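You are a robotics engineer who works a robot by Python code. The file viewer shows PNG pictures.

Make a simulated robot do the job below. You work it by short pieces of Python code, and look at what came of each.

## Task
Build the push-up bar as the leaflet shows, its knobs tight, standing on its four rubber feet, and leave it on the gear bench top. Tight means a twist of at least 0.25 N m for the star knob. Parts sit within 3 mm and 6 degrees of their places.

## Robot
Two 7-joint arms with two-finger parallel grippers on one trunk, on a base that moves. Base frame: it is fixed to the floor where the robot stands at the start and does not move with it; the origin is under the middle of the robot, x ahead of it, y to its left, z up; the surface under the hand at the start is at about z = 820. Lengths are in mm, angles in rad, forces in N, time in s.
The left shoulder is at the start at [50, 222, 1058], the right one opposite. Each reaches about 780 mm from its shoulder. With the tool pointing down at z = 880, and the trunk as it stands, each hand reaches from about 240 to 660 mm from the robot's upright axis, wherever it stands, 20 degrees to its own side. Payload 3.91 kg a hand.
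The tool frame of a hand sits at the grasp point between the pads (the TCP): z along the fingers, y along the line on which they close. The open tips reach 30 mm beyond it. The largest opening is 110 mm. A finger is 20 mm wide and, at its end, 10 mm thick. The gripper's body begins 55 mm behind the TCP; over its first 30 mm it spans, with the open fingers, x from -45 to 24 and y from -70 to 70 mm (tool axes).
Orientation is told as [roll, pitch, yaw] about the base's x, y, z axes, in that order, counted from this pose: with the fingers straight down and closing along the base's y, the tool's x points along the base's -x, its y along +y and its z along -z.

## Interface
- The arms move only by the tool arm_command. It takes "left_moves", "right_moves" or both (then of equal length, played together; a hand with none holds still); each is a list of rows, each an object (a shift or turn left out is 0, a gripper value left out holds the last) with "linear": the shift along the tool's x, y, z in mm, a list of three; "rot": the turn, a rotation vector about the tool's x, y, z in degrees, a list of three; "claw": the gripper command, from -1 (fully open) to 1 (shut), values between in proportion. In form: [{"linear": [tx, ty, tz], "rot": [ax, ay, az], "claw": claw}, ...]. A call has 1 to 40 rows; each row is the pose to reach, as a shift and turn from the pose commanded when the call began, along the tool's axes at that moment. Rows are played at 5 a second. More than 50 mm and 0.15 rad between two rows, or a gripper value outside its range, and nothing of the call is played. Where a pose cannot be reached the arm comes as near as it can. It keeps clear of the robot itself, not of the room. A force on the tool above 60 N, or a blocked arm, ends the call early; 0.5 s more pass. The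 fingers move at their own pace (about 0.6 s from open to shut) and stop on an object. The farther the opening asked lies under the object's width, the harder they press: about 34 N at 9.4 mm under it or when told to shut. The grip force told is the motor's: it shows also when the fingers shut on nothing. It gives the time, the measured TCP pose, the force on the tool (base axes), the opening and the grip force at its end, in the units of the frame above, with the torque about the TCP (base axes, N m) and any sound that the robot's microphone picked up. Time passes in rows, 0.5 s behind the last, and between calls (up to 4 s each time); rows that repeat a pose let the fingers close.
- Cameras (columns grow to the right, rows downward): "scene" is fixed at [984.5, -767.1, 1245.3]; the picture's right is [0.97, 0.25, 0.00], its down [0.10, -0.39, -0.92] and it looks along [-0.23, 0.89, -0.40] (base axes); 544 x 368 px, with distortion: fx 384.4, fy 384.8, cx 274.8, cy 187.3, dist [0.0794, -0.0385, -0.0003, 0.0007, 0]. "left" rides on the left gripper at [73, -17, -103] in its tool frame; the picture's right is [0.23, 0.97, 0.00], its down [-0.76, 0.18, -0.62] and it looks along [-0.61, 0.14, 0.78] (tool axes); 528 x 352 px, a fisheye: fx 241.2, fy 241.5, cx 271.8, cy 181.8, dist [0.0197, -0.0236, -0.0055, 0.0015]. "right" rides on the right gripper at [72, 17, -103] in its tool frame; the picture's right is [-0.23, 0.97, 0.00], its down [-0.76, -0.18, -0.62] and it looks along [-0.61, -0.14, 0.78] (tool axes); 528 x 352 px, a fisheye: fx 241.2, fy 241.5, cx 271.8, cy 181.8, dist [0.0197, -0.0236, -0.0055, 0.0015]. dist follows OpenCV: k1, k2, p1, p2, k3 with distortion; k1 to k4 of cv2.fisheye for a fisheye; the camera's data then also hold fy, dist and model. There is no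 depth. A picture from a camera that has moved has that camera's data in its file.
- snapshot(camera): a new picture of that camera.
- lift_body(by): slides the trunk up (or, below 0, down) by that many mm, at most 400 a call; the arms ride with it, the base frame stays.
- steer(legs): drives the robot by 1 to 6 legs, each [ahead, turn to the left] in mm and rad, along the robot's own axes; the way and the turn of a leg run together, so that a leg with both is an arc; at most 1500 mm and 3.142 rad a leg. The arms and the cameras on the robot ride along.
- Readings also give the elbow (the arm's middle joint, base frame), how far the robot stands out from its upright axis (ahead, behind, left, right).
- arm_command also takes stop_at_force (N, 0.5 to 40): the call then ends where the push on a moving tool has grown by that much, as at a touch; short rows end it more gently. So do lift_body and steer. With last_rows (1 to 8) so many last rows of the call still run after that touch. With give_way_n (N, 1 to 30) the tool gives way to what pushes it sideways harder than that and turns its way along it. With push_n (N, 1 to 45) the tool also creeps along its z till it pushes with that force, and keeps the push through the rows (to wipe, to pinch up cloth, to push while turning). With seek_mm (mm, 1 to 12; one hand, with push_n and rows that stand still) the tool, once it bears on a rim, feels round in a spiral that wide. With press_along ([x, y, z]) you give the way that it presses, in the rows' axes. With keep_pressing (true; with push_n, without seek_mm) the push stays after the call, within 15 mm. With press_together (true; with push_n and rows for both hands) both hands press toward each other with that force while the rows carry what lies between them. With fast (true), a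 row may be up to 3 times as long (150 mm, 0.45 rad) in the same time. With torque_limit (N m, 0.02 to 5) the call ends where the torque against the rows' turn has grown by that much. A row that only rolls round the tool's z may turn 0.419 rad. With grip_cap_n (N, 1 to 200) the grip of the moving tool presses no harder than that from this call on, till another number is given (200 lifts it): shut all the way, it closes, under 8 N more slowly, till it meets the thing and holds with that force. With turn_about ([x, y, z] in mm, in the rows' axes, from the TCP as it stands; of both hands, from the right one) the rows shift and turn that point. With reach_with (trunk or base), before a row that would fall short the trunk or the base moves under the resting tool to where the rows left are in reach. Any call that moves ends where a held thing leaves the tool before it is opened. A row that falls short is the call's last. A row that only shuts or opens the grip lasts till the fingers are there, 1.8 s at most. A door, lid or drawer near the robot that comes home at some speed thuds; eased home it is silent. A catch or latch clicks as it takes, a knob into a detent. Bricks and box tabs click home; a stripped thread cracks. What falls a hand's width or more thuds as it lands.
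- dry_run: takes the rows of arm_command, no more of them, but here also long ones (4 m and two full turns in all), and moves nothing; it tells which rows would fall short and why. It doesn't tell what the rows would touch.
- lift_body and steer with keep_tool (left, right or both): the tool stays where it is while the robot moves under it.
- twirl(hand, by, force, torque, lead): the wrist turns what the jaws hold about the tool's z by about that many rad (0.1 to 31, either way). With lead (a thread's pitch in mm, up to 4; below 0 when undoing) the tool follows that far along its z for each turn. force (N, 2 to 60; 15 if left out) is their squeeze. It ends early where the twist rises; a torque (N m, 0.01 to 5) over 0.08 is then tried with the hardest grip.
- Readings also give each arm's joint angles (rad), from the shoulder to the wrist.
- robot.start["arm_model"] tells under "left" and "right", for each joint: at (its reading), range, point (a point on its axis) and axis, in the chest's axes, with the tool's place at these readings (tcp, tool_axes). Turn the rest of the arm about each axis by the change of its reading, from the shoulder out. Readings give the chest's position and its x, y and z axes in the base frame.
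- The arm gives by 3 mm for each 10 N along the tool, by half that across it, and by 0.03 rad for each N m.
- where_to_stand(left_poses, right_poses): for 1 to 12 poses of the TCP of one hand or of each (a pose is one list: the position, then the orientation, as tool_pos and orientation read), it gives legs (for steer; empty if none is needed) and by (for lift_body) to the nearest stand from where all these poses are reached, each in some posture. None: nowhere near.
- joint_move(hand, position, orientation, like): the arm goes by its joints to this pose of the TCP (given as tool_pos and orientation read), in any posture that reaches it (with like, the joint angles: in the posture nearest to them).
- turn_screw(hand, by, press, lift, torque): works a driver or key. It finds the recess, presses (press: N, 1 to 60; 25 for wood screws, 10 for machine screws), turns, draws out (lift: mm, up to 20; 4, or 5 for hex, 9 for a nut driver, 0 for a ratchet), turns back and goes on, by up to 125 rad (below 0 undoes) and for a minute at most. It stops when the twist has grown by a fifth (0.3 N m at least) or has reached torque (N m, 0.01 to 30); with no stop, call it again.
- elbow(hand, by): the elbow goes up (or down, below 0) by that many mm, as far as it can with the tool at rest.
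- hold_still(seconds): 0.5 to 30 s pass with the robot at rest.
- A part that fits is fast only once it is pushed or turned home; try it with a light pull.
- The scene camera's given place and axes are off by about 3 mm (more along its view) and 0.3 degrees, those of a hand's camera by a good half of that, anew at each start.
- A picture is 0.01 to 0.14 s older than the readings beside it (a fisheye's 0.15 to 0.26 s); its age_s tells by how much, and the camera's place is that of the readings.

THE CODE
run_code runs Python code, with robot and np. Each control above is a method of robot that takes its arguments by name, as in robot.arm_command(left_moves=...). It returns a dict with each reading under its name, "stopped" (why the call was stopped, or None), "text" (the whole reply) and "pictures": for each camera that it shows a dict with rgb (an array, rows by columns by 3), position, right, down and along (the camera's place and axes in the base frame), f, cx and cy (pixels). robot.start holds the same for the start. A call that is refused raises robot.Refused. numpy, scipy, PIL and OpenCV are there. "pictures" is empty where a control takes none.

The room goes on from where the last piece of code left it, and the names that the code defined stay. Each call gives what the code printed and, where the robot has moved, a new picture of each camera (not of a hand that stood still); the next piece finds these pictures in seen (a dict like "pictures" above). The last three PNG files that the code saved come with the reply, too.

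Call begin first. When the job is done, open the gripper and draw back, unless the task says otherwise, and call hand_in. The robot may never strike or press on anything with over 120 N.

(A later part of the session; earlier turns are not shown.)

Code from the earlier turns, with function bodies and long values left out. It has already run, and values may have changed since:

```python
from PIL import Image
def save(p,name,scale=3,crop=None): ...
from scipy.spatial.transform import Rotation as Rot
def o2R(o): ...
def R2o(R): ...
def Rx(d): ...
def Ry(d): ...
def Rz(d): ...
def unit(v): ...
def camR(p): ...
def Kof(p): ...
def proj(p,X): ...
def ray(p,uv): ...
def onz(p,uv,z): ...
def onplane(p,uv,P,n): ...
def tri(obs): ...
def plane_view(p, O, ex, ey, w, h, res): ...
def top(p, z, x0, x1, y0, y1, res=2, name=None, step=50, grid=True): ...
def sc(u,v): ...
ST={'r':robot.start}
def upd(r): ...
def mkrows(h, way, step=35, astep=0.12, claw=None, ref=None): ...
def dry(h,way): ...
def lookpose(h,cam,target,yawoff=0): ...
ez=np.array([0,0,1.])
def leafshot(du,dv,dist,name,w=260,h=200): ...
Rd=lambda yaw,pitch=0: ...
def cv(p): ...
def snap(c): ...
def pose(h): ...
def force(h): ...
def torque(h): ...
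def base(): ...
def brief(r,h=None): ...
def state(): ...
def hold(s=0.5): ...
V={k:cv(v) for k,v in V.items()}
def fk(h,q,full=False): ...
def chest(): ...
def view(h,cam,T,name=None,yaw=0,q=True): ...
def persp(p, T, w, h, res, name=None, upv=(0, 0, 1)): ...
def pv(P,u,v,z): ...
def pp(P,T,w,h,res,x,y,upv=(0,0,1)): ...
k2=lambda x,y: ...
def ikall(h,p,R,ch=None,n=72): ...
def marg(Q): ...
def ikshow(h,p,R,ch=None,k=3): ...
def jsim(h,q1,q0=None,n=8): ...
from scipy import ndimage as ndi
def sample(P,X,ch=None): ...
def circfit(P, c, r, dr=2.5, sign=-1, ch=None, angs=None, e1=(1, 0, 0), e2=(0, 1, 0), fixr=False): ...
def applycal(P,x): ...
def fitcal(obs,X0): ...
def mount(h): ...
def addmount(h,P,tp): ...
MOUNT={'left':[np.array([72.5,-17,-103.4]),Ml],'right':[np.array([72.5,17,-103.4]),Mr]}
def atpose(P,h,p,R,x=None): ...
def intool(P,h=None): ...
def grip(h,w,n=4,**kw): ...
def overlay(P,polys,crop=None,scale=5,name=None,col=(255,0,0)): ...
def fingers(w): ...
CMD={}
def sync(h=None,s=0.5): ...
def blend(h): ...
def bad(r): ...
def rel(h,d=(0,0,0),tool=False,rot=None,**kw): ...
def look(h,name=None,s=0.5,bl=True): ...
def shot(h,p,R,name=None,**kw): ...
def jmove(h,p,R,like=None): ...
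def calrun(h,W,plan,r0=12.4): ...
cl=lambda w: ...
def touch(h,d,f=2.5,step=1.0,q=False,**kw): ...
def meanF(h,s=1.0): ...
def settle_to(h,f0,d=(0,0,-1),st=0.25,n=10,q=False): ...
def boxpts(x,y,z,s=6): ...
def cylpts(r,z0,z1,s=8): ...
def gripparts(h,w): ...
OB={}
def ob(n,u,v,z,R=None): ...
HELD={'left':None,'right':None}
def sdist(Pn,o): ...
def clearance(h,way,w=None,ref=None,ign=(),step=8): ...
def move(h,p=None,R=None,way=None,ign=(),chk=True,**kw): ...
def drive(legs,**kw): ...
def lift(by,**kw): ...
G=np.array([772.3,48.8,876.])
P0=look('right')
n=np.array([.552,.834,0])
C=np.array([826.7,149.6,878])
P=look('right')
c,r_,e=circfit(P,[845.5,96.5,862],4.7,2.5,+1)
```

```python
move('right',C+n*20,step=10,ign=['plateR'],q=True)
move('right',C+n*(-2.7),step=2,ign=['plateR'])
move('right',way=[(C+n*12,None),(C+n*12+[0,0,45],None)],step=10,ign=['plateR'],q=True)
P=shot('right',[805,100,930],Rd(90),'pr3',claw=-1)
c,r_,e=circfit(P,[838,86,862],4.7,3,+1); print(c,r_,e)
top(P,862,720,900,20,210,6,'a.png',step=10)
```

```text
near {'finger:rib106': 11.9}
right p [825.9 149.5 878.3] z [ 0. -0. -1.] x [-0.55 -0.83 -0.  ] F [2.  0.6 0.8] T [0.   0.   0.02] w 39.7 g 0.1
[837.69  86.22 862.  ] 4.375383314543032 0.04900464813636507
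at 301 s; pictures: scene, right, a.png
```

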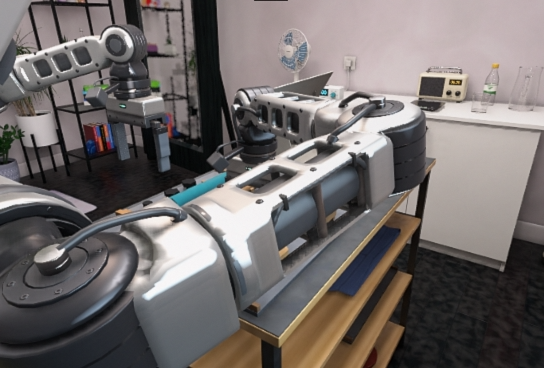

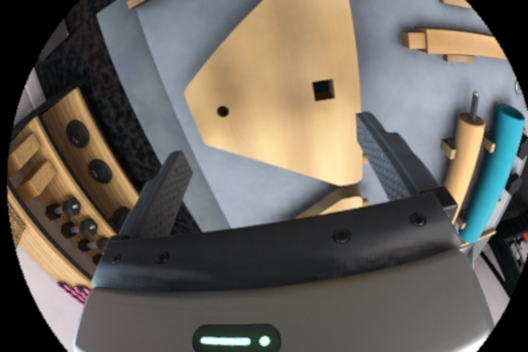

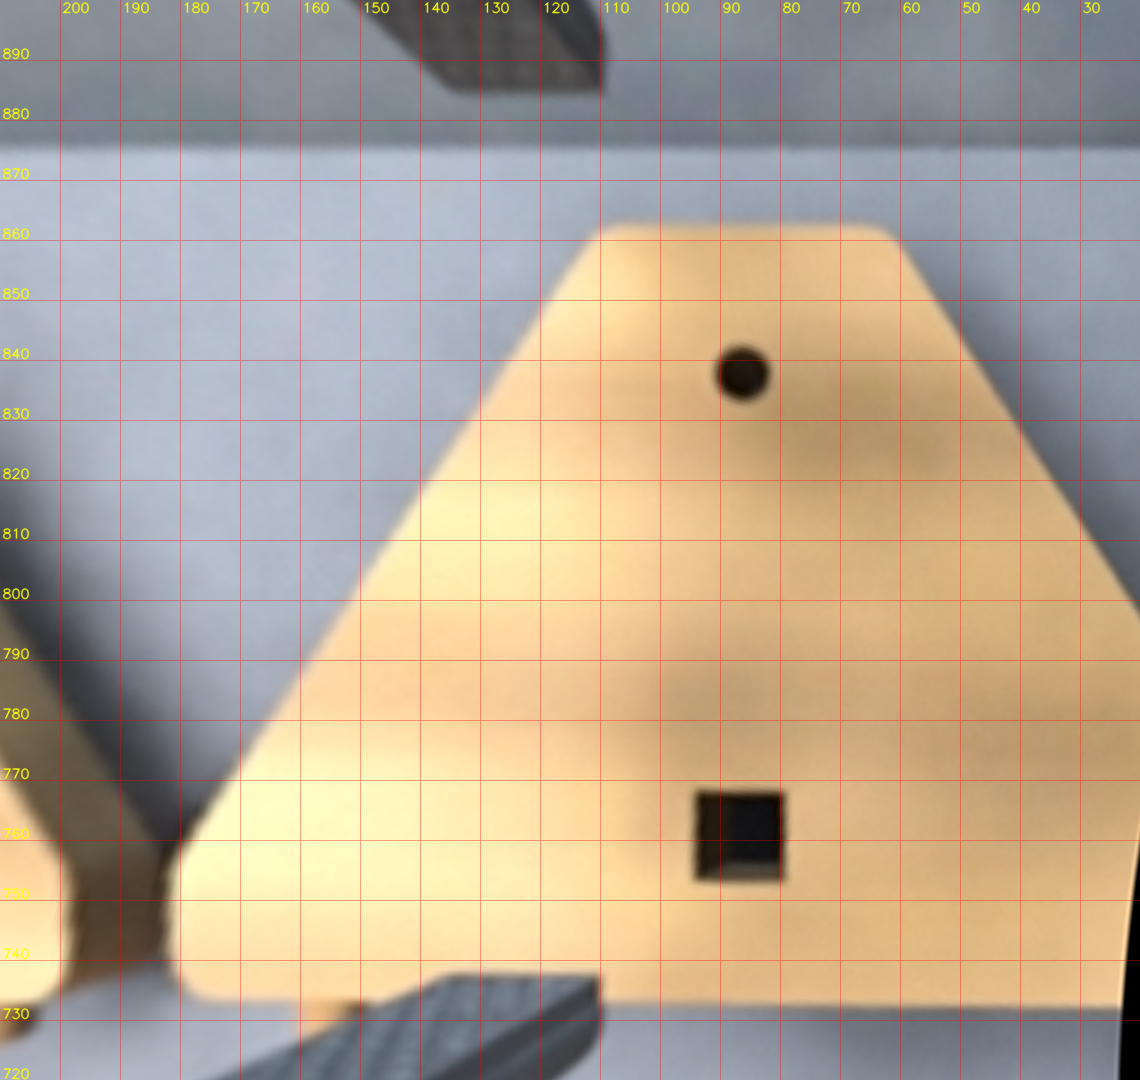

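```python
move('right',way=[([900,60,1000],Rd(90)),([1000,60,1000],Rd(90))],q=True)
def Rh(yaw,tilt=90,roll=0): return Rd(yaw,-tilt)@Rz(roll)
def chz(z,b=None):
    c,C=chest(); c=c.copy(); c[2]=z
    if b is not None: c[:2]=b[:2]; C=Rz(b[2])
    return c,C
for z in (1060,1120,1200):
    print('chest',z)
    for nm,p,R in (('pick',[603,246,860],Rd(90)),('ins90',[838,86,975],Rh(90)),('ins45',[838,86,975],Rh(45)),('ins20',[838,86,975],Rh(20)),('slv45',[838,86,1240],Rh(45))):
        print(nm); ikshow('left',p,R,chz(z),2)
```

```text
chest 1060
pick
  q [ 1.64  0.22 -1.85  0.68  1.82 -1.46  0.44] m 0.54 elbow [ 498.  -22. 1076.]
  q [ 1.7   0.19 -2.03  0.68  1.99 -1.41  0.42] m 0.54 elbow [ 503.  -22. 1089.]
ins90
  q [ 0.81 -0.04 -1.28  1.9   2.41  1.65 -2.03] m 0.36 elbow [573. -97. 860.]
  q [ 0.81 -0.04 -1.28  1.9  -0.73 -1.65  1.12] m 0.36 elbow [573. -97. 860.]
ins45
  q [ 0.39  0.07 -0.68  2.11  0.22 -0.77  0.14] m 0.41 elbow [ 533. -190.  790.]
  q [ 0.73  0.37 -1.03  2.11 -0.04 -0.72  0.82] m 0.41 elbow [ 450. -119.  856.]
ins20
  q [ 0.94  0.54 -1.11  1.93  1.18 -0.26 -0.09] m 0.59 elbow [404. -98. 911.]
  q [ 0.8   0.47 -0.94  1.93  1.24 -0.4  -0.25] m 0.59 elbow [ 422. -112.  878.]
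slv45
  q [ 1.6   0.32 -0.94  1.95  0.67 -1.06  0.9 ] m 0.56 elbow [ 464.  -29. 1079.]
  q [ 1.73  0.39 -1.09  1.95  0.69 -0.96  1.04] m 0.56 elbow [ 445.  -39. 1113.]
chest 1120
pick
  q [ 1.53  0.19 -1.86  0.62  1.79 -1.37  0.42] m 0.59 elbow [ 506.  -21. 1103.]
  q [ 1.48  0.2  -1.68  0.62  1.62 -1.42  0.43] m 0.58 elbow [ 503.  -22. 1091.]
ins90
  q [ 0.68 -0.   -1.32  1.81 -0.86 -1.54  1.22] m 0.40 elbow [ 563. -126.  891.]
  q [ 0.68 -0.   -1.32  1.81  2.28  1.54 -1.92] m 0.40 elbow [ 563. -126.  891.]
ins45
  q [ 0.25  0.1  -0.68  2.02  0.24 -0.57  0.03] m 0.49 elbow [ 525. -228.  836.]
  q [ 0.59  0.38 -1.05  2.02 -0.22 -0.57  0.88] m 0.49 elbow [ 447. -151.  891.]
ins20
  q [ 0.81  0.53 -1.14  1.85  1.52 -0.18 -0.56] m 0.67 elbow [ 408. -117.  943.]
  q [ 0.68  0.46 -0.97  1.85  1.46 -0.32 -0.61] m 0.67 elbow [ 425. -136.  914.]
slv45
  q [ 1.58  0.42 -1.14  2.06  0.5  -0.95  1.11] m 0.45 elbow [ 437.  -37. 1130.]
  q [ 1.44  0.35 -1.    2.06  0.51 -1.03  0.95] m 0.45 elbow [ 455.  -32. 1093.]
chest 1200
pick
  q [ 1.16 -0.11  0.05  0.3  -0.09 -1.46  0.09] m 0.26 elbow [ 574.  -37. 1101.]
  q [ 1.16 -0.09 -0.12  0.3   0.08 -1.46  0.12] m 0.26 elbow [ 570.  -36. 1101.]
ins90
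  q [ 0.65  0.04 -1.46  1.64 -0.92 -1.51  1.47] m 0.44 elbow [ 551. -135.  963.]
  q [ 0.65  0.04 -1.46  1.64  2.23  1.51 -1.67] m 0.44 elbow [ 551. -135.  963.]
ins45
  q [ 0.44  0.37 -1.07  1.85 -0.58 -0.36  1.12] m 0.67 elbow [ 451. -185.  948.]
  q [ 0.58  0.43 -1.23  1.85 -0.74 -0.45  1.41] m 0.67 elbow [ 436. -158.  970.]
ins20
  q [ 0.96  0.54 -1.54  1.67  0.89  0.22  0.13] m 0.84 elbow [ 407.  -98. 1049.]
  q [ 0.68  0.48 -1.16  1.67 -0.69  0.19  1.49] m 0.84 elbow [ 420. -139.  993.]
slv45
  q [ 0.85  0.11 -0.71  2.14  0.31 -1.09  0.46] m 0.37 elbow [ 524.  -82. 1016.]
  q [ 0.76 -0.01 -0.62  2.14  0.3  -1.13  0.29] m 0.37 elbow [558. -99. 996.]
at 303 s; pictures: scene, right
```

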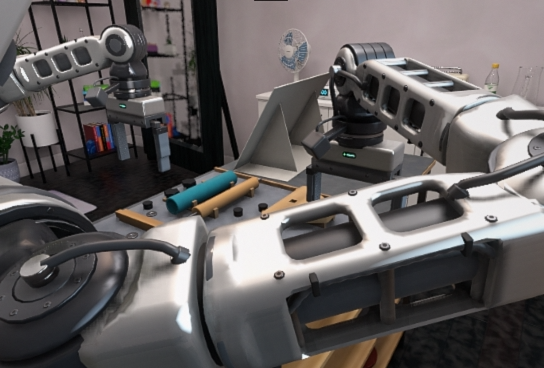

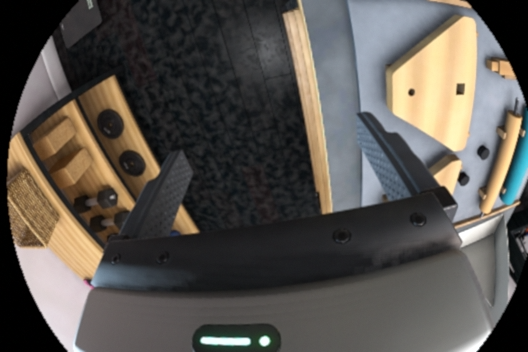

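```python
lift(1150-ST['r']['chest position'][2])
P=shot('left',[602,160,960],Rd(90),'b1',claw=cl(46))
P=shot('left',[602,252,915],Rd(90),'b2')
ims=[top(V[k],853,490,650,80,410,4.4,step=10) for k in ('b1','b2')]
Image.fromarray(np.vstack(ims)).save('a.png'); state()
```

```text
chest z 1148.4 [-393.0, 90.0]
base [ 762.7  -367.51   89.65] out [663.0, 293.0, 315.0, 509.0] trunk [-393.0, 90.0] chest [ 764.22 -367.62 1150.5 ]
left [1.48, 0.178, -1.536, 0.576, 1.506, -1.508, 0.398] elbow [ 512.13  -23.13 1125.8 ]
right [1.922, 0.909, -1.642, 1.796, -1.318, 1.724, -2.246] elbow [1209.97 -134.08 1217.7 ]
at 310 s; pictures: scene, right, left, a.png
```

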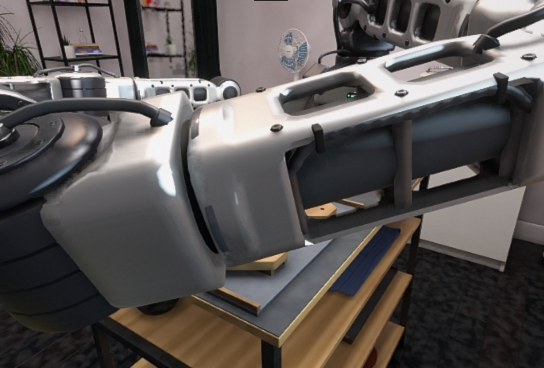

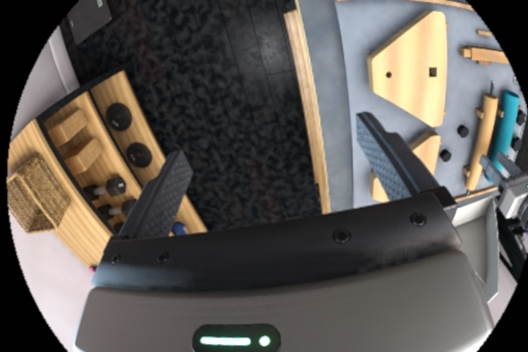

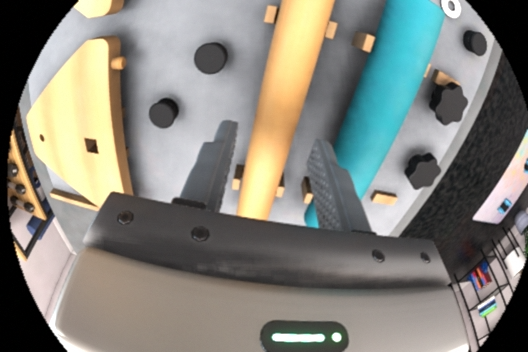

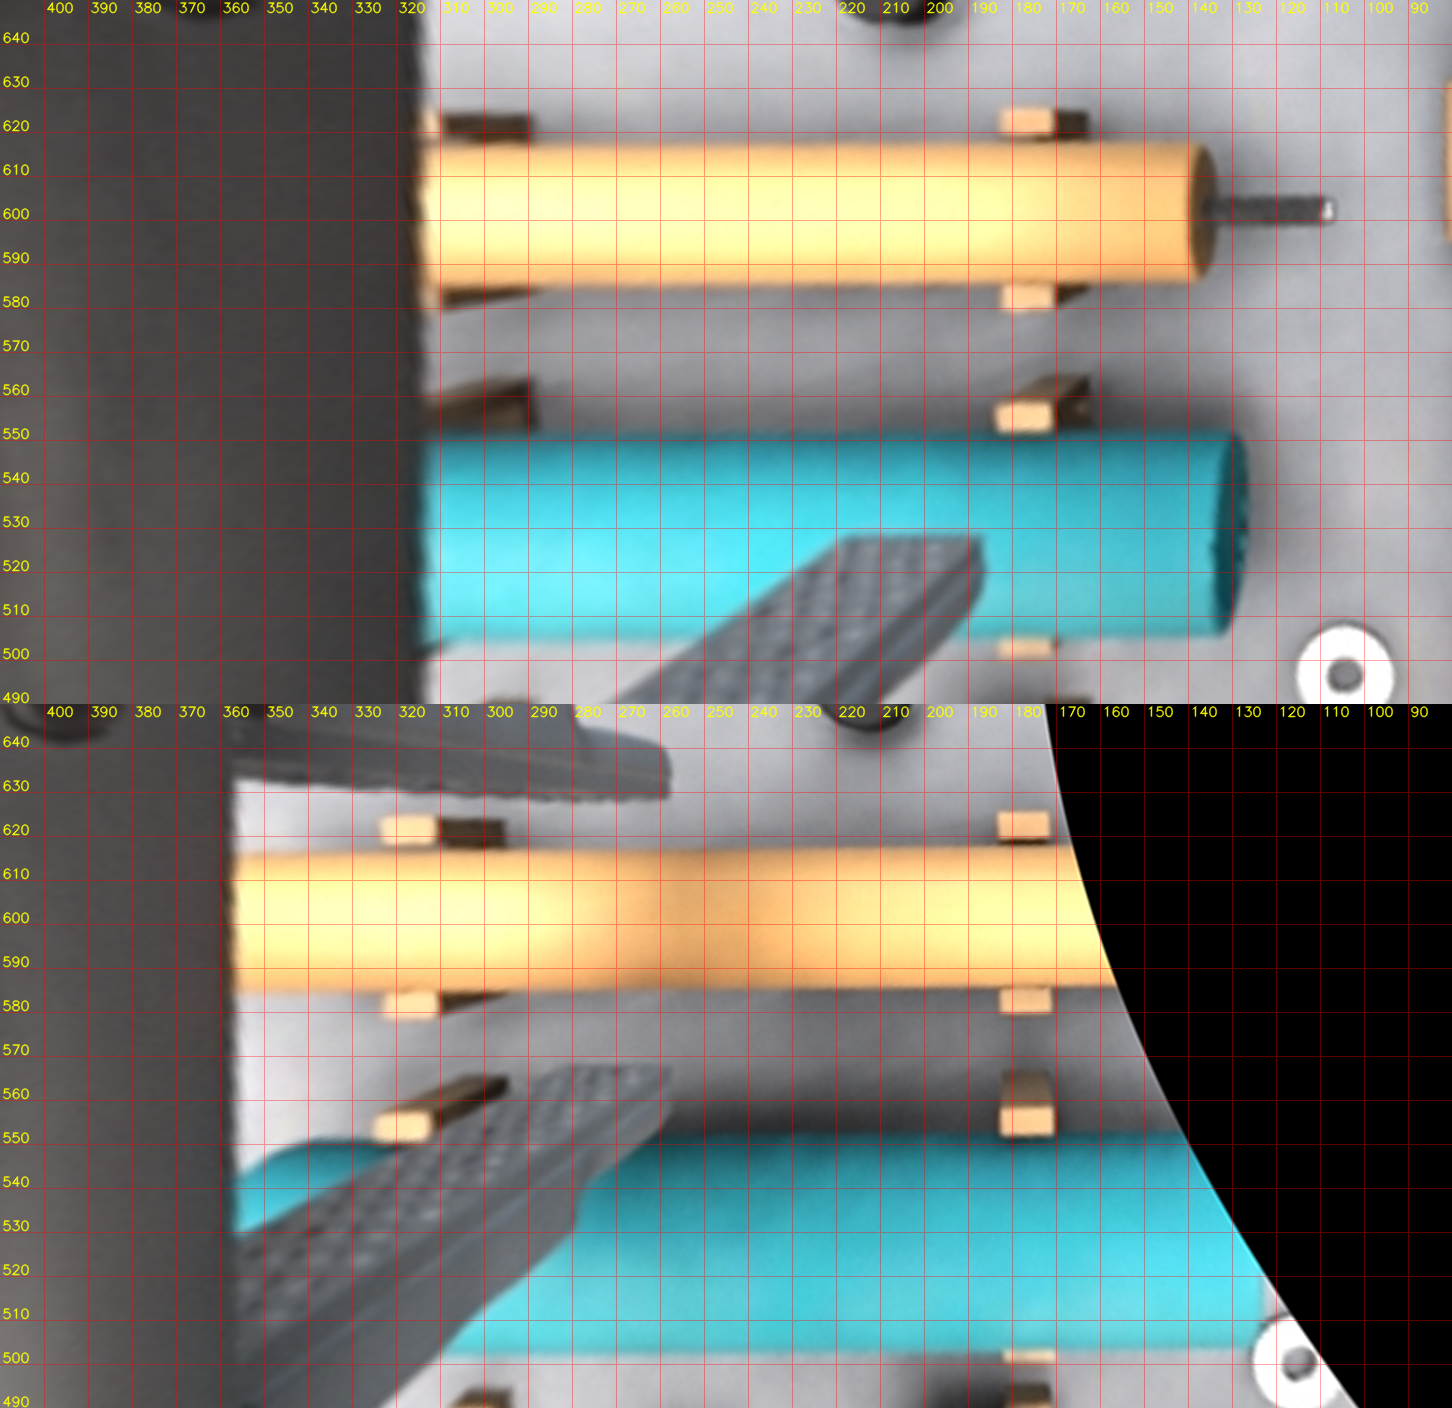

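```python
move('left',[601.3,252,863.5],Rd(90.4),step=12,ign=['bar'],stop_at_force=5)
grip('left',0,8,grip_cap_n=200)
del OB['bar']
move('left',[601.3,252,905],step=8)
# bar in tool frame: along x, near end +x (down later), axis at tool z=+10
a=np.linspace(0,2*np.pi,14,endpoint=False)
def rod(r,x0,x1,z=10,n=25): return np.array([[x,r*np.cos(t),z+r*np.sin(t)] for x in np.linspace(x0,x1,n) for t in a])
HELD['left']=np.vstack([rod(16,-105,115),rod(4,115,145,n=5),rod(4,-135,-105,n=5)])
print(meanF('left'),torque('left'))
move('left',way=[([620,200,1000],None),([680,130,1040],Rh(75,60)),([760,90,1040],Rh(55))],step=25,astep=0.1)
print(meanF('left'),torque('left')); state()
```

```text
near {'finger:mat': 5.0, 'finger:sleeve': 7.0}
left p [600.9 252.5 862.8] z [ 0. -0. -1.] x [ 0. -1.  0.] F [ 0.5 -0.2 -0.8] T [ 0.01 -0.02 -0.03] w 46.5 g 0.1
left p [601.5 252.5 862.8] z [ 0. -0. -1.] x [ 0. -1.  0.] F [ 0.8 -0.5 -0.2] T [ 0.01 -0.04  0.02] w 30.9 g 33.9
left p [603.4 251.7 905.3] z [-0. -0. -1.] x [ 0. -1.  0.] F [ 0.6  0.3 -1.2] T [ 0.04  0.04 -0.03] w 30.9 g 33.7
[-0.07  0.19 -1.4 ] [ 0.   -0.01 -0.02]
left p [ 760.    89.9 1039.1] z [0.58 0.82 0.  ] x [ 0.  0. -1.] F [-0.3 -0.3 -1.6] T [0.   0.02 0.  ] w 31.0 g 33.8
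[-0.63 -0.01 -1.8 ] [-0.03 -0.   -0.02]
base [ 762.7  -367.51   89.65] out [497.0, 293.0, 461.0, 509.0] trunk [-393.0, 90.0] chest [ 762.45 -367.07 1151.6 ]
left [1.199, 0.712, -1.623, 2.222, -0.45, -0.92, 1.646] elbow [ 363.58  -92.05 1063.6 ]
right [1.913, 0.911, -1.637, 1.798, -1.321, 1.724, -2.244] elbow [1208.05 -131.88 1216.  ]
at 323 s; pictures: scene, left
```

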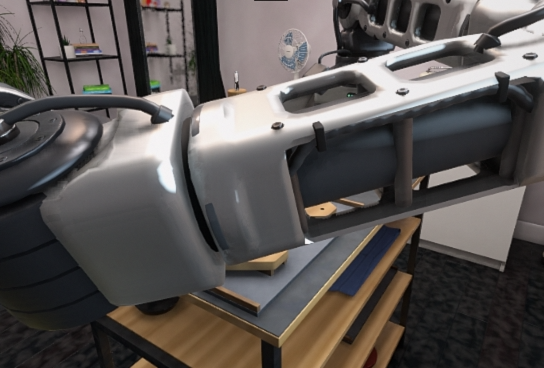

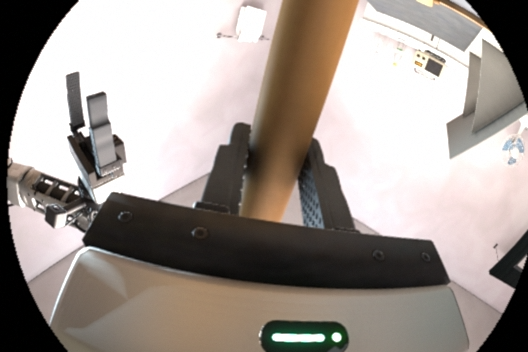

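```python
HOLE=np.array([837.7,86.2,862.])
Rl=Rh(55)
def tipgo(h,tip,off,R,**kw): return move(h,np.array(tip,float)-R@np.array(off,float),R,**kw)
TIP=np.array([144.5,0,10.5])
tipgo('left',HOLE+[0,0,14],TIP,Rl,step=20)
PT={h:snap(h) for h in ('left','right')}
def visible(h,Xt,w):
    P=intool(PT[h],h); uv=proj(P,Xt); c=P['position']
    if not(25<uv[0]<503 and 22<uv[1]<330) or np.hypot(uv[0]-272,uv[1]-182)>215: return False
    d=Xt-c; d=d/np.linalg.norm(d)
    if np.degrees(np.arctan2(-d[0],d[2]))>42: return False
    f=gripparts(h,w)['finger']; m=proj(P,f)
    return np.linalg.norm(m-uv,axis=1).min()>22
def watchpose(h,cam,T,w=110,n=600,seed=0,also=()):
    rng=np.random.default_rng(seed); q0=np.array(ST['r'][h+'_joint angles']); best=[]
    cam=np.array(cam,float);T=np.array(T,float)
    d=unit(T-cam)
    for i in range(n):
        dt=unit([-np.tan(np.radians(rng.uniform(3,40))),np.tan(np.radians(rng.uniform(-40,40))),1])
        Ra=Rot.align_vectors([d],[dt])[0].as_matrix(); R=Rot.from_rotvec(d*rng.uniform(-np.pi,np.pi)).as_matrix()@Ra
        p=cam-R@MOUNT[h][0]
        if not all(visible(h,R.T@(np.array(X,float)-p),w) for X in [T]+list(also)): continue
        Q,E=ikall(h,p,R,n=24)
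        if not len(Q): continue
        cst=np.linalg.norm(Q-q0,axis=1)+4*np.maximum(0,0.45-marg(Q))+0.01*np.maximum(0,950-E[:,2]); k=cst.argmin()
        best.append((cst[k],p,R,Q[k],E[k]))
    best.sort(key=lambda t:t[0])
    for c,p,R,q,e in best[:25]:
        cl_=clearance(h,[(p,R)],w,ref=(p,R))
        if not cl_: print('watch',h,p.round(),'z',R[:,2],'x',R[:,0],'q',q,'cost %.2f'%c); return p,R
    print('none',len(best))
def sph(az,el,d): return d*np.array([np.cos(np.radians(az))*np.cos(np.radians(el)),np.sin(np.radians(az))*np.cos(np.radians(el)),np.sin(np.radians(el))])
wp1=watchpose('right',HOLE+sph(15,35,190),HOLE); wp2=watchpose('right',HOLE+sph(-60,35,190),HOLE)
print(CMD['right'][0])
```

```text
left p [ 831.5   76.7 1020.7] z [ 0.57  0.82 -0.  ] x [-0.  0. -1.] F [-0.   0.7 -2.1] T [-0.06 -0.01 -0.01] w 31.0 g 33.8
watch right [904. 116. 875.] z [-0.96 -0.16 -0.22] x [-0.17 -0.3   0.94] q [ 0.98  0.69 -1.31  1.03 -0.49  1.33 -2.14] cost 1.57
none 444
[1000.28   60.88 1076.2 ]
at 324 s; pictures: scene, left
```

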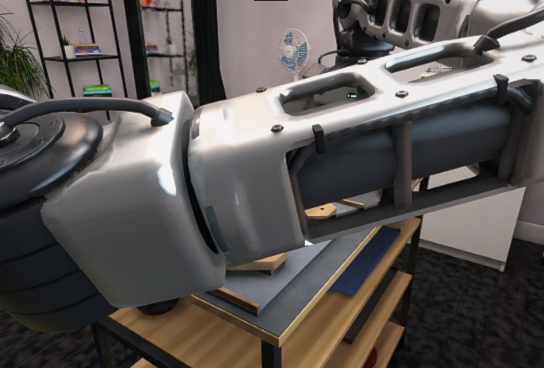

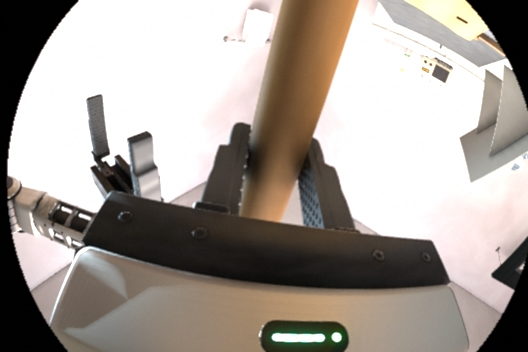

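```python
def heldob():
    for h in ('left','right'):
        OB.pop('held_'+h,None)
        if HELD[h] is not None:
            p,R=CMD[h]; lo,hi=HELD[h].min(0),HELD[h].max(0); OB['held_'+h]=(p+R@((lo+hi)/2),(hi-lo)/2,R)
_clear=clearance
def clearance(h,way,w=None,ref=None,ign=(),step=8):
    heldob(); return _clear(h,way,w,ref,tuple(ign)+('held_'+h,),step)
def watchpose(h,cam,T,w=110,n=700,seed=0,also=(),zmin=905,q0=None):
    rng=np.random.default_rng(seed); q0=np.array(ST['r'][h+'_joint angles']) if q0 is None else q0; best=[]
    cam=np.array(cam,float);T=np.array(T,float); d=unit(T-cam)
    for i in range(n):
        dt=unit([-np.tan(np.radians(rng.uniform(3,40))),np.tan(np.radians(rng.uniform(-40,40))),1])
        Ra=Rot.align_vectors([d],[dt])[0].as_matrix(); R=Rot.from_rotvec(d*rng.uniform(-np.pi,np.pi)).as_matrix()@Ra
        p=cam-R@MOUNT[h][0]
        if p[2]<zmin or not all(visible(h,R.T@(np.array(X,float)-p),w) for X in [T]+list(also)): continue
        Q,E=ikall(h,p,R,n=24)
        if not len(Q): continue
        cst=np.linalg.norm(Q-q0,axis=1)+4*np.maximum(0,0.45-marg(Q))+0.01*np.maximum(0,950-E[:,2]); k=cst.argmin()
        best.append((cst[k],p,R,Q[k],E[k]))
    best.sort(key=lambda t:t[0])
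    for c,p,R,q,e in best[:150]:
        if not clearance(h,[(p,R)],w,ref=(p,R)) and not clearance(h,[(p+10*R[:,2],R)],w,ref=(p,R)): print('watch',h,p.round(),'z',R[:,2],'x',R[:,0],'q',q,'cost %.2f'%c); return p,R
    print('none',len(best))
def pathok(h,way,q0=None,ref=None,ch=None,verbose=False):
    # follow the nearest IK solution along the way; returns the smallest joint margin
    q=np.array(ST['r'][h+'_joint angles']) if q0 is None else np.array(q0); pp_,RR=ref or CMD[h]; mm=9; zl=9999
    for p,R in way:
        p=pp_ if p is None else np.array(p,float); R=RR if R is None else R
        rv=Rot.from_matrix(RR.T@R).as_rotvec(); n=max(1,int(max(np.linalg.norm(p-pp_)/20,np.linalg.norm(rv)/0.1)))
        for i in range(1,n+1):
            Q,E=ikall(h,pp_+(p-pp_)*i/n,RR@Rot.from_rotvec(rv*i/n).as_matrix(),ch,n=120)
            if not len(Q): print('path: unreachable at',pp_+(p-pp_)*i/n); return None
            k=(np.linalg.norm(Q-q,axis=1)**2+0.15*np.maximum(0,0.5-marg(Q))).argmin()
            if np.abs(Q[k]-q).max()>0.9: print('path: jump at',(pp_+(p-pp_)*i/n).round(),q,Q[k]); return None
            q=Q[k]; mm=min(mm,marg(q)); zl=min(zl,E[k][2])
        if verbose: print('  ',p.round(),q,E[k].round())
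        pp_,RR=p,R
    print('path ok: margin %.2f, lowest elbow %d, end q'%(mm,zl),q); return q
wp1=watchpose('right',HOLE+sph(35,35,200),HOLE); wp2=watchpose('right',HOLE+sph(-45,35,200),HOLE)
pathok('right',[wp1,wp2]); print(clearance('right',[wp1,wp2]))
```

```text
watch right [922.  78. 920.] z [-0.85 -0.43 -0.3 ] x [-0.52  0.65  0.55] q [ 1.27  0.74 -1.66  1.12 -0.38  1.52 -0.97] cost 1.86
watch right [956.  83. 917.] z [-0.07  0.45 -0.89] x [ 0.1  -0.89 -0.45] q [ 1.36  0.98 -1.55  2.11 -2.16  1.24 -2.04] cost 1.38
path ok: margin 0.17, lowest elbow 1085, end q [ 1.44  0.98 -1.65  2.11 -2.14  1.2  -2.01]
{'cam:o_fing': -6.4, 'cam:held_left': -0.1, 'body:o_fing': 4.8}
at 324 s; pictures: none, as the robot has not moved
```

```python
move('right',way=[([1000,60,950],None),wp2],q=True); A=look('right')
move('right',way=[(wp2[0]+[40,0,20],None),(wp1[0]+[60,20,20],wp1[1]),wp1],q=True); B=look('right')
T=HOLE+[0,0,10]
Image.fromarray(np.hstack([persp(A,T,60,70,12),persp(B,T,60,70,12)])).save('a.png')
print(circfit(A,HOLE,4.5,2.5,+1),circfit(B,HOLE,4.5,2.5,+1))
```

```text
(array([837.93,  87.15, 862.  ]), np.float64(4.4309626521749355), np.float64(0.05122994979336504)) (array([840.37,  90.31, 862.  ]), np.float64(4.32487942101272), np.float64(0.08798150920361358))
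at 333 s; pictures: scene, right, a.png
```

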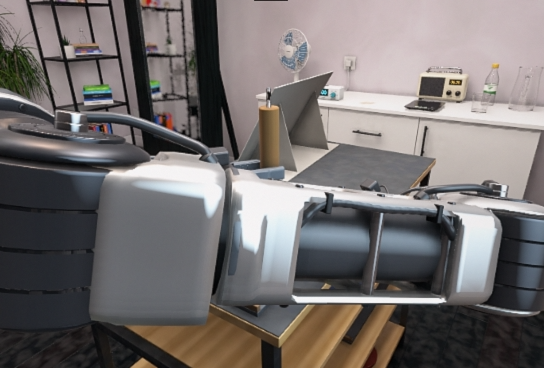

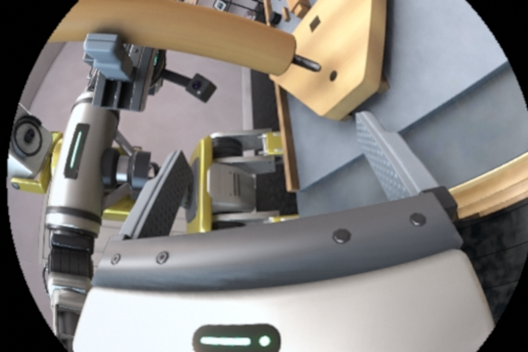

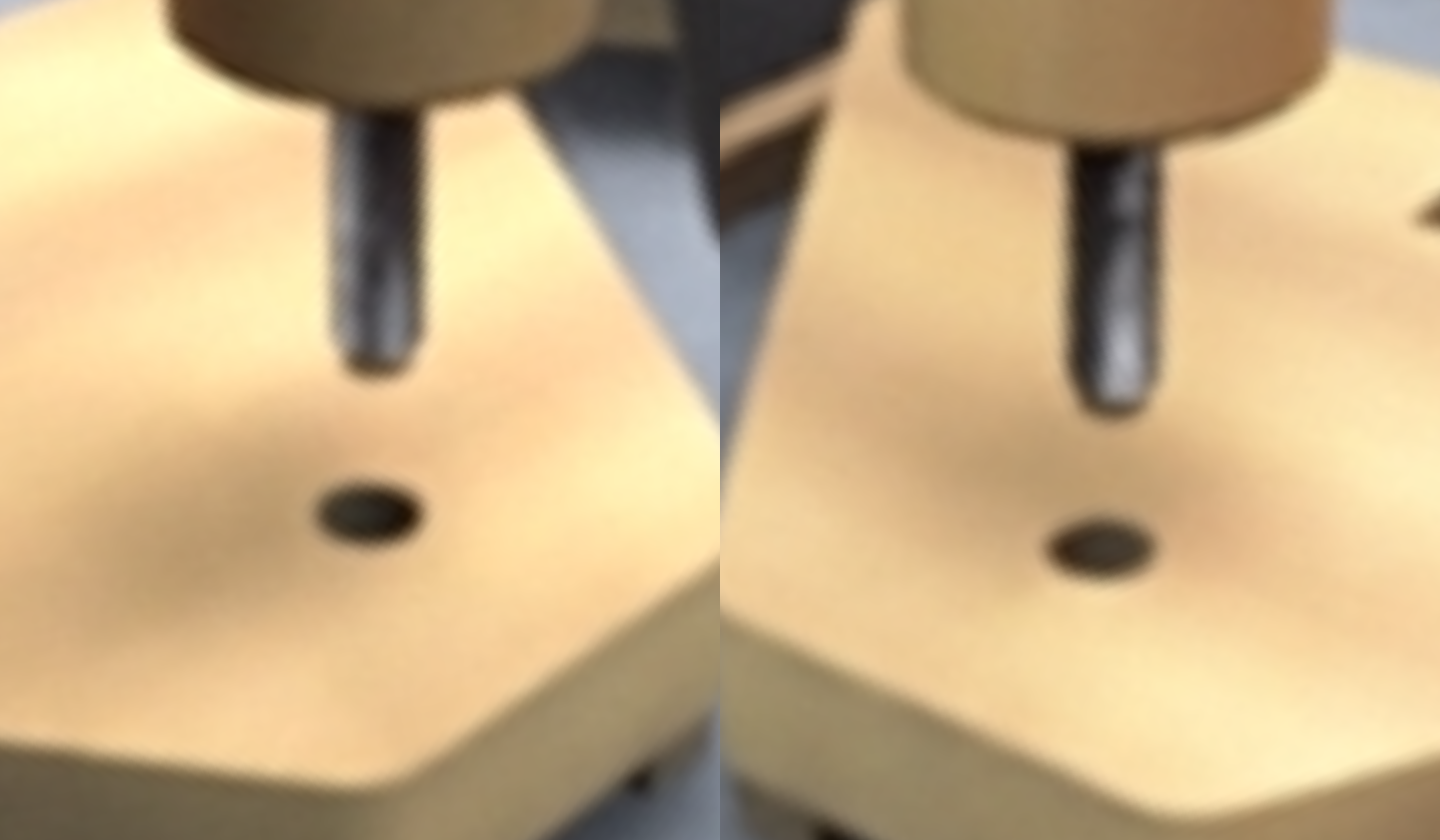

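```python
pa=lambda x,y: pp(A,T,60,70,12,x,y); pb=lambda x,y: pp(B,T,60,70,12,x-720,y)
h_,_=tri([pa(370,514),pb(1101,548)]); t_,_=tri([pa(378,358),pb(1112,398)]); print(h_,t_,t_-h_)
def lateral(P,c,z,r,dr=4,ch=None):
    # sideways place of a vertical cylinder's middle at height z; returns (unit vector, offset, radius)
    X=np.array([c[0],c[1],z],float); d=X-P['position']; e=unit([d[1],-d[0],0]); D=np.hypot(d[0],d[1]); out=[]
    for s in (-1,1):
        ts=np.arange(r-dr,r+dr,0.05)*s; zs=np.arange(-3,3.1,1)
        pts=X+ts[:,None,None]*e+zs[None,:,None]*ez
        g=np.stack([sample(P,pts,c_).mean(1) for c_ in np.eye(3)],1)
        gr=np.linalg.norm(np.gradient(ndi.gaussian_filter1d(g,4,axis=0),axis=0),axis=1); out.append(ts[gr.argmax()])
    return e,round((out[0]+out[1])/2,2),round((out[1]-out[0])/2,2)
for P in (A,B):
    for z in (915,960,1060,1100): 
        uv=proj(P,[t_[0],t_[1],z]); print(z,uv.round(),lateral(P,t_,z,16))
```

```text
[837.17  88.43 860.23] [837.11  89.38 875.64] [-0.06  0.95 15.41]
915 [443. 147.] (array([0.72, 0.69, 0.  ]), np.float64(0.75), np.float64(18.0))
960 [468. 210.] (array([0.72, 0.69, 0.  ]), np.float64(-1.28), np.float64(15.48))
1060 [487. 356.] (array([0.72, 0.69, 0.  ]), np.float64(-0.33), np.float64(13.08))
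1100 [480. 398.] (array([0.72, 0.69, 0.  ]), np.float64(0.03), np.float64(12.43))
915 [271.  50.] (array([-0.56,  0.83,  0.  ]), np.float64(-0.53), np.float64(16.23))
960 [208.  32.] (array([-0.56,  0.83,  0.  ]), np.float64(-0.4), np.float64(16.1))
1060 [68. 18.] (array([-0.56,  0.83,  0.  ]), np.float64(1.38), np.float64(17.98))
1100 [29. 23.] (array([-0.56,  0.83,  0.  ]), np.float64(2.13), np.float64(15.03))
at 333 s; pictures: none, as the robot has not moved
```

```python
rel('left',[0.06,-0.95,-12],step=5,q=True); hold(0.5); f0=meanF('left'); print(f0)
touch('left',[0,0,-38],4,1.5)
print(meanF('left')-f0,torque('left'))
B=look('right'); persp(B,HOLE+[0,0,5],90,80,9,'a.png')
```

```text
[ 0.62  1.27 -1.  ]
touch: STOP stopped in row 25 (left hand): the force on the tool changed by as much as was asked; the  cmd [831.7  76.6 975.9]
left p [830.3  75.2 975.9] z [0.58 0.82 0.  ] x [-0.  0. -1.] F [-0.4  0.2  0.2] T [0.01 0.01 0.  ] w 31.0 g 33.9
[-1.47 -1.88  1.3 ] [ 0.01 -0.01  0.01]
at 344 s; pictures: scene, left, a.png
```

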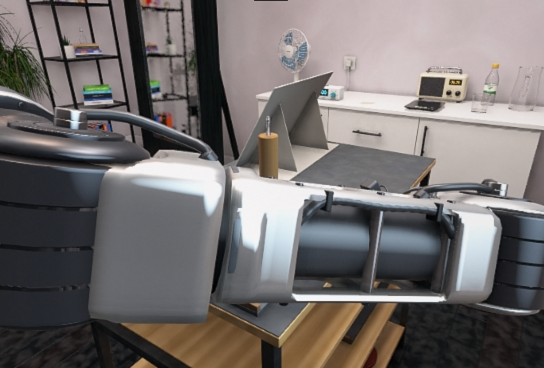

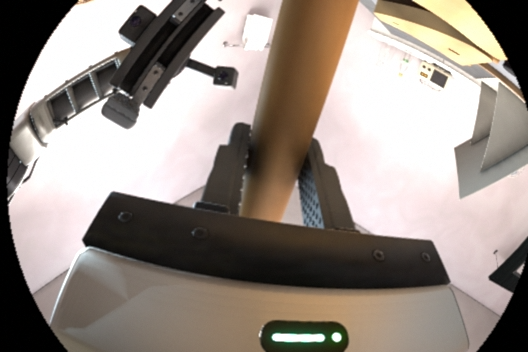

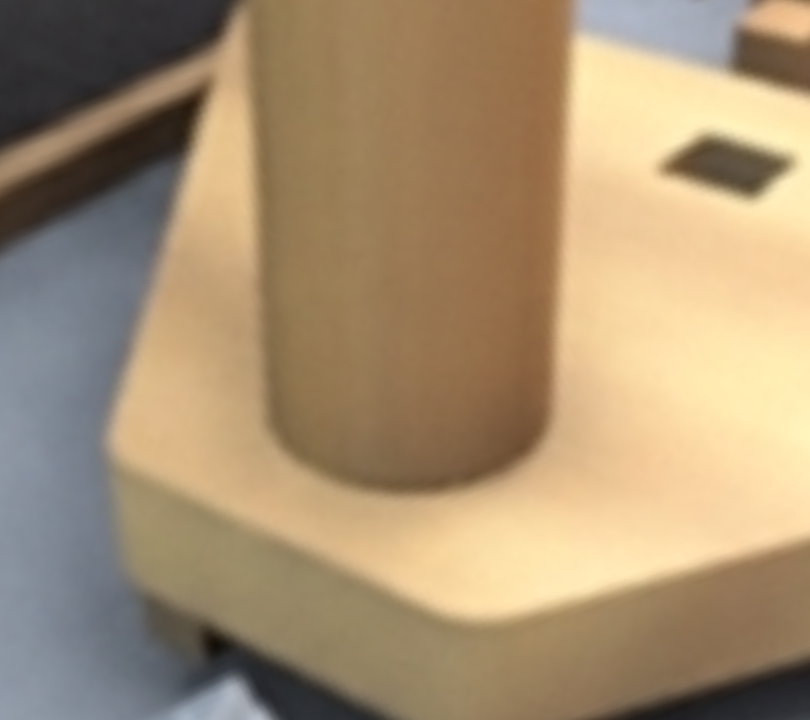

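```python
touch('left',[0,0,-5],12,0.5)
z0=CMD['left'][0][2]
for dz in (1,1,1.5):
    rel('left',[0,0,dz],q=True); print(CMD['left'][0][2],meanF('left'),torque('left'))
B2=look('right'); Image.fromarray(np.hstack([persp(B,HOLE+[0,0,0],90,70,8),persp(B2,HOLE+[0,0,0],90,70,8)])).save('a.png')
```

```text
touch: no contact cmd [831.7  76.6 970.9]
left p [830.8  75.  975.8] z [0.57 0.82 0.01] x [ 0.    0.01 -1.  ] F [-2.4  0.2  9.5] T [-0.05  0.09  0.  ] w 30.9 g 34.4
Traceback (most recent call last):
  File "code54", line 5, in <module>
    rel('left',[0,0,dz],q=True); print(CMD['left'][0][2],meanF('left'),torque('left'))
    ~~~^^^^^^^^^^^^^^^^^^^^^^^^
  File "code21", line 25, in rel
    return move(h,p+(R@d if tool else d),R if rot is None else rot@R,**kw)
  File "code35", line 62, in move
    if c and min(c.values())<1: raise RuntimeError(f'clearance {c}')
                                ^^^^^^^^^^^^^^^^^^^^^^^^^^^^^^^^^^^^
RuntimeError: clearance {'held:plateR': -5.4, 'held:mat': -2.1, 'cam:plateR': 4.9, 'held:bench': 5.9, 'held:rib66': 9.8}
at 347 s; pictures: scene, left
```

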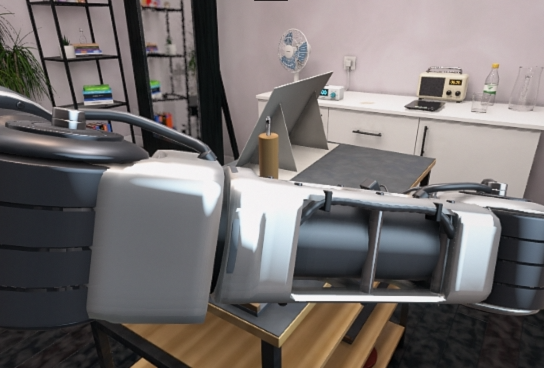

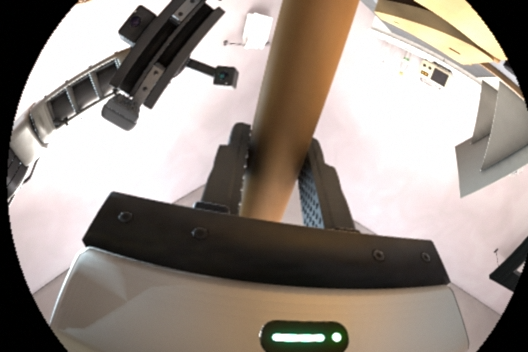

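```python
HELD['left']=None
for z in (975.9,977.5,979.5):
    p=CMD['left'][0].copy(); p[2]=z; move('left',p,step=1.5,q=True); print(z,meanF('left'),torque('left'),pose('left')[0])
B2=look('right'); Image.fromarray(np.hstack([persp(B,HOLE+[0,0,0],90,70,8),persp(B2,HOLE+[0,0,0],90,70,8)])).save('a.png')
```

```text
975.9 [0.05 1.39 0.2 ] [ 0.11 -0.04  0.01] [832.24  75.88 975.8 ]
977.5 [-0.39  1.45 -1.4 ] [-0.    0.01 -0.01] [832.18  75.44 977.5 ]
979.5 [ 0.09  0.66 -1.6 ] [0.   0.02 0.  ] [832.82  74.18 980.1 ]
at 352 s; pictures: scene, left, a.png
```

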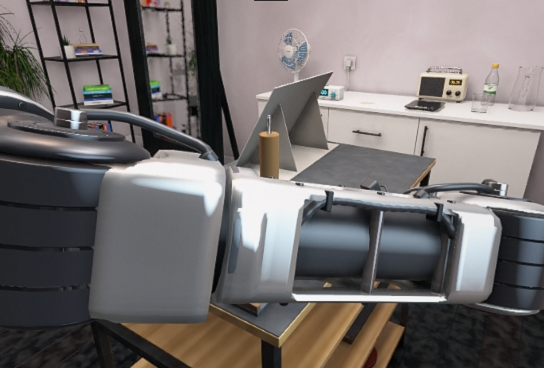

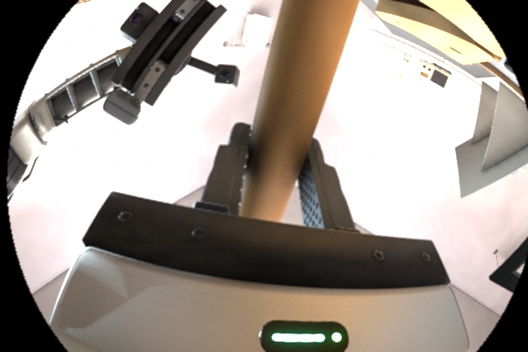

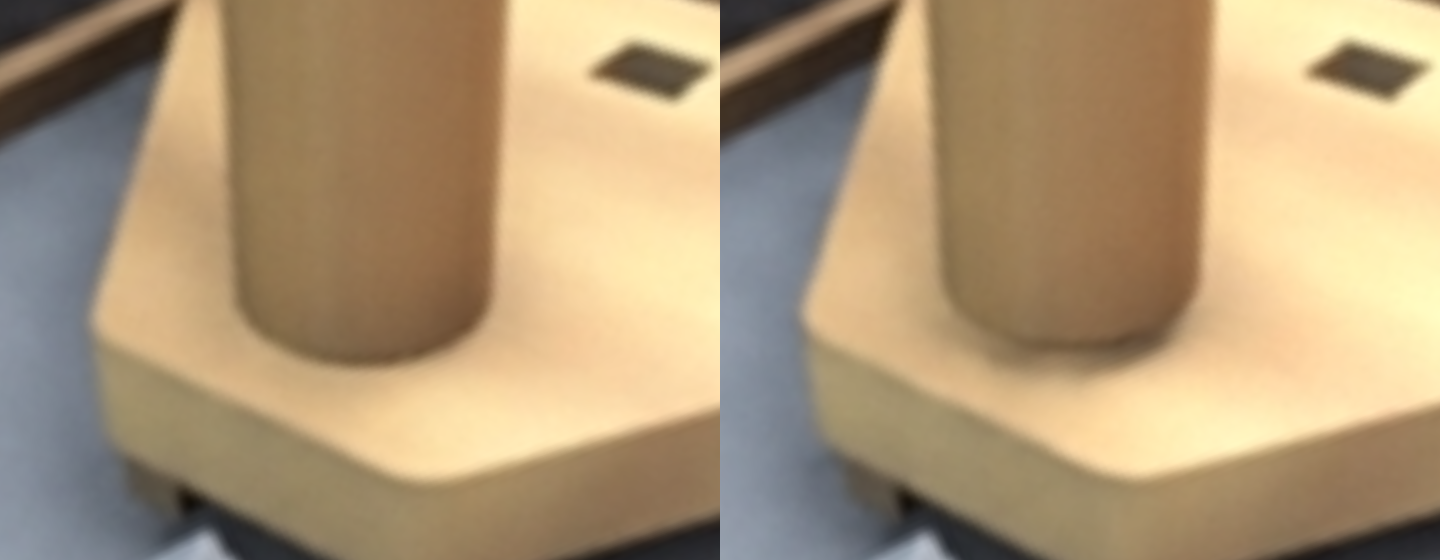

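```python
p=CMD['left'][0].copy(); p[2]=975.4; move('left',p,step=1.5,q=True); print(meanF('left'))
grip('left',70,8)
rel('left',[0,0,-70],tool=True,step=15)
ob('barV',(821,855),(70,103),(862,1113))
B=look('right'); print([lateral(B,HOLE+[0,2.5,0],z,16) for z in (880,920,960,1000)])
move('left',way=[([680,60,1000],Rh(75,50)),([531,160,960],Rd(90))],claw=cl(56),q=True)
P=look('left','s1')
top(P,853,480,580,90,330,6,'a.png',step=10)
```

```text
[ 0.13 -0.06  0.9 ]
left p [832.7  74.7 975.6] z [0.58 0.82 0.  ] x [-0.  0. -1.] F [ 0.7 -0.2 -0.8] T [-0.01 -0.03  0.02] w 69.7 g 0.0
  near {'cam:plateR': 8.4}
left p [791.   17.8 974.2] z [0.58 0.82 0.  ] x [-0.  0. -1.] F [ 0.8 -0.5  0.6] T [0.03 0.   0.04] w 69.7 g 0.1
[(array([-0.56,  0.83,  0.  ]), np.float64(-1.95), np.float64(16.05)), (array([-0.56,  0.83,  0.  ]), np.float64(0.45), np.float64(18.5)), (array([-0.56,  0.83,  0.  ]), np.float64(-1.93), np.float64(15.83)), (array([-0.56,  0.83,  0.  ]), np.float64(-1.73), np.float64(15.98))]
at 362 s; pictures: scene, left, a.png
```

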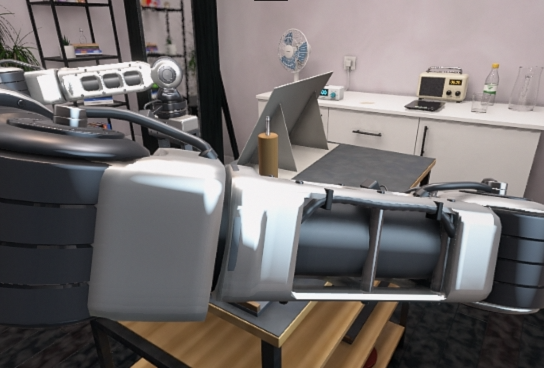

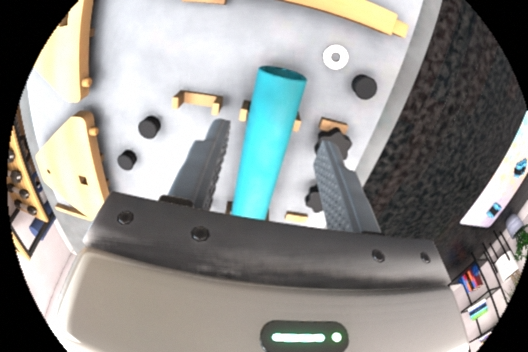

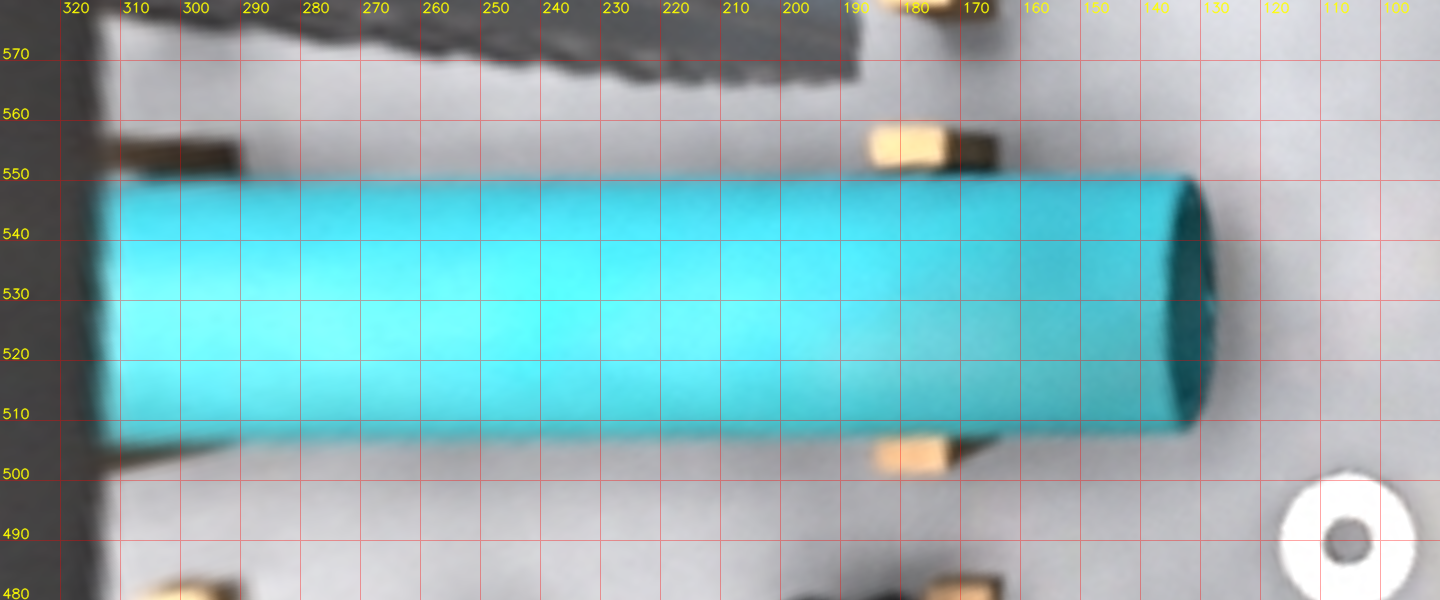

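```python
move('left',[528.8,245,920],Rd(90.3),q=True); hold(0.5)
move('left',[528.8,245,863.5],step=12,ign=['sleeve'],stop_at_force=5)
grip('left',0,8,grip_cap_n=20)
del OB['sleeve']
move('left',[528.8,245,910],step=8)
HELD['left']=rod(21.5,-106,113)
BARTOP=np.array([837.7,86.5,862+220+29.5])
way=[([560,190,1010],None),([640,110,1130],Rh(75,60)),([740,70,1245],Rh(55))]
pathok('left',way)
move('left',way=way,step=25,astep=0.1)
print(meanF('left')); state()
```

```text
near {'finger:mat': 5.0}
left p [529.3 245.8 861.4] z [-0. -0. -1.] x [ 0.01 -1.    0.  ] F [ 0.   0.5 -0.5] T [-0.01  0.01 -0.01] w 55.8 g 0.0
left p [529.7 245.4 861.5] z [-0. -0. -1.] x [ 0.01 -1.   -0.  ] F [2.8 0.4 0.2] T [ 0.01 -0.01  0.03] w 41.6 g 19.4
left p [526.9 243.8 910.1] z [-0. -0. -1.] x [ 0.01 -1.    0.  ] F [ 0.6  0.  -0.4] T [ 0.04  0.   -0.01] w 41.2 g 18.9
path ok: margin 0.16, lowest elbow 1125, end q [ 1.64  0.76 -1.24  2.35  0.45 -1.04  1.3 ]
left p [ 739.9   68.4 1246.5] z [ 0.57  0.82 -0.  ] x [-0. -0. -1.] F [ 0.6  0.5 -1. ] T [ 0.   -0.01  0.03] w 41.2 g 19.2
[-0.28 -0.41  0.1 ]
base [ 762.7  -367.51   89.65] out [577.0, 293.0, 477.0, 469.0] trunk [-398.0, 84.0] chest [ 763.97 -367.5  1156.4 ]
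left [1.543, 0.737, -1.157, 2.351, 0.438, -1.068, 1.236] elbow [ 357.23  -83.13 1159.1 ]
right [1.264, 0.738, -1.676, 1.115, -0.375, 1.515, -0.991] elbow [1171.31  -97.05 1084.  ]
at 377 s; pictures: scene, left
```

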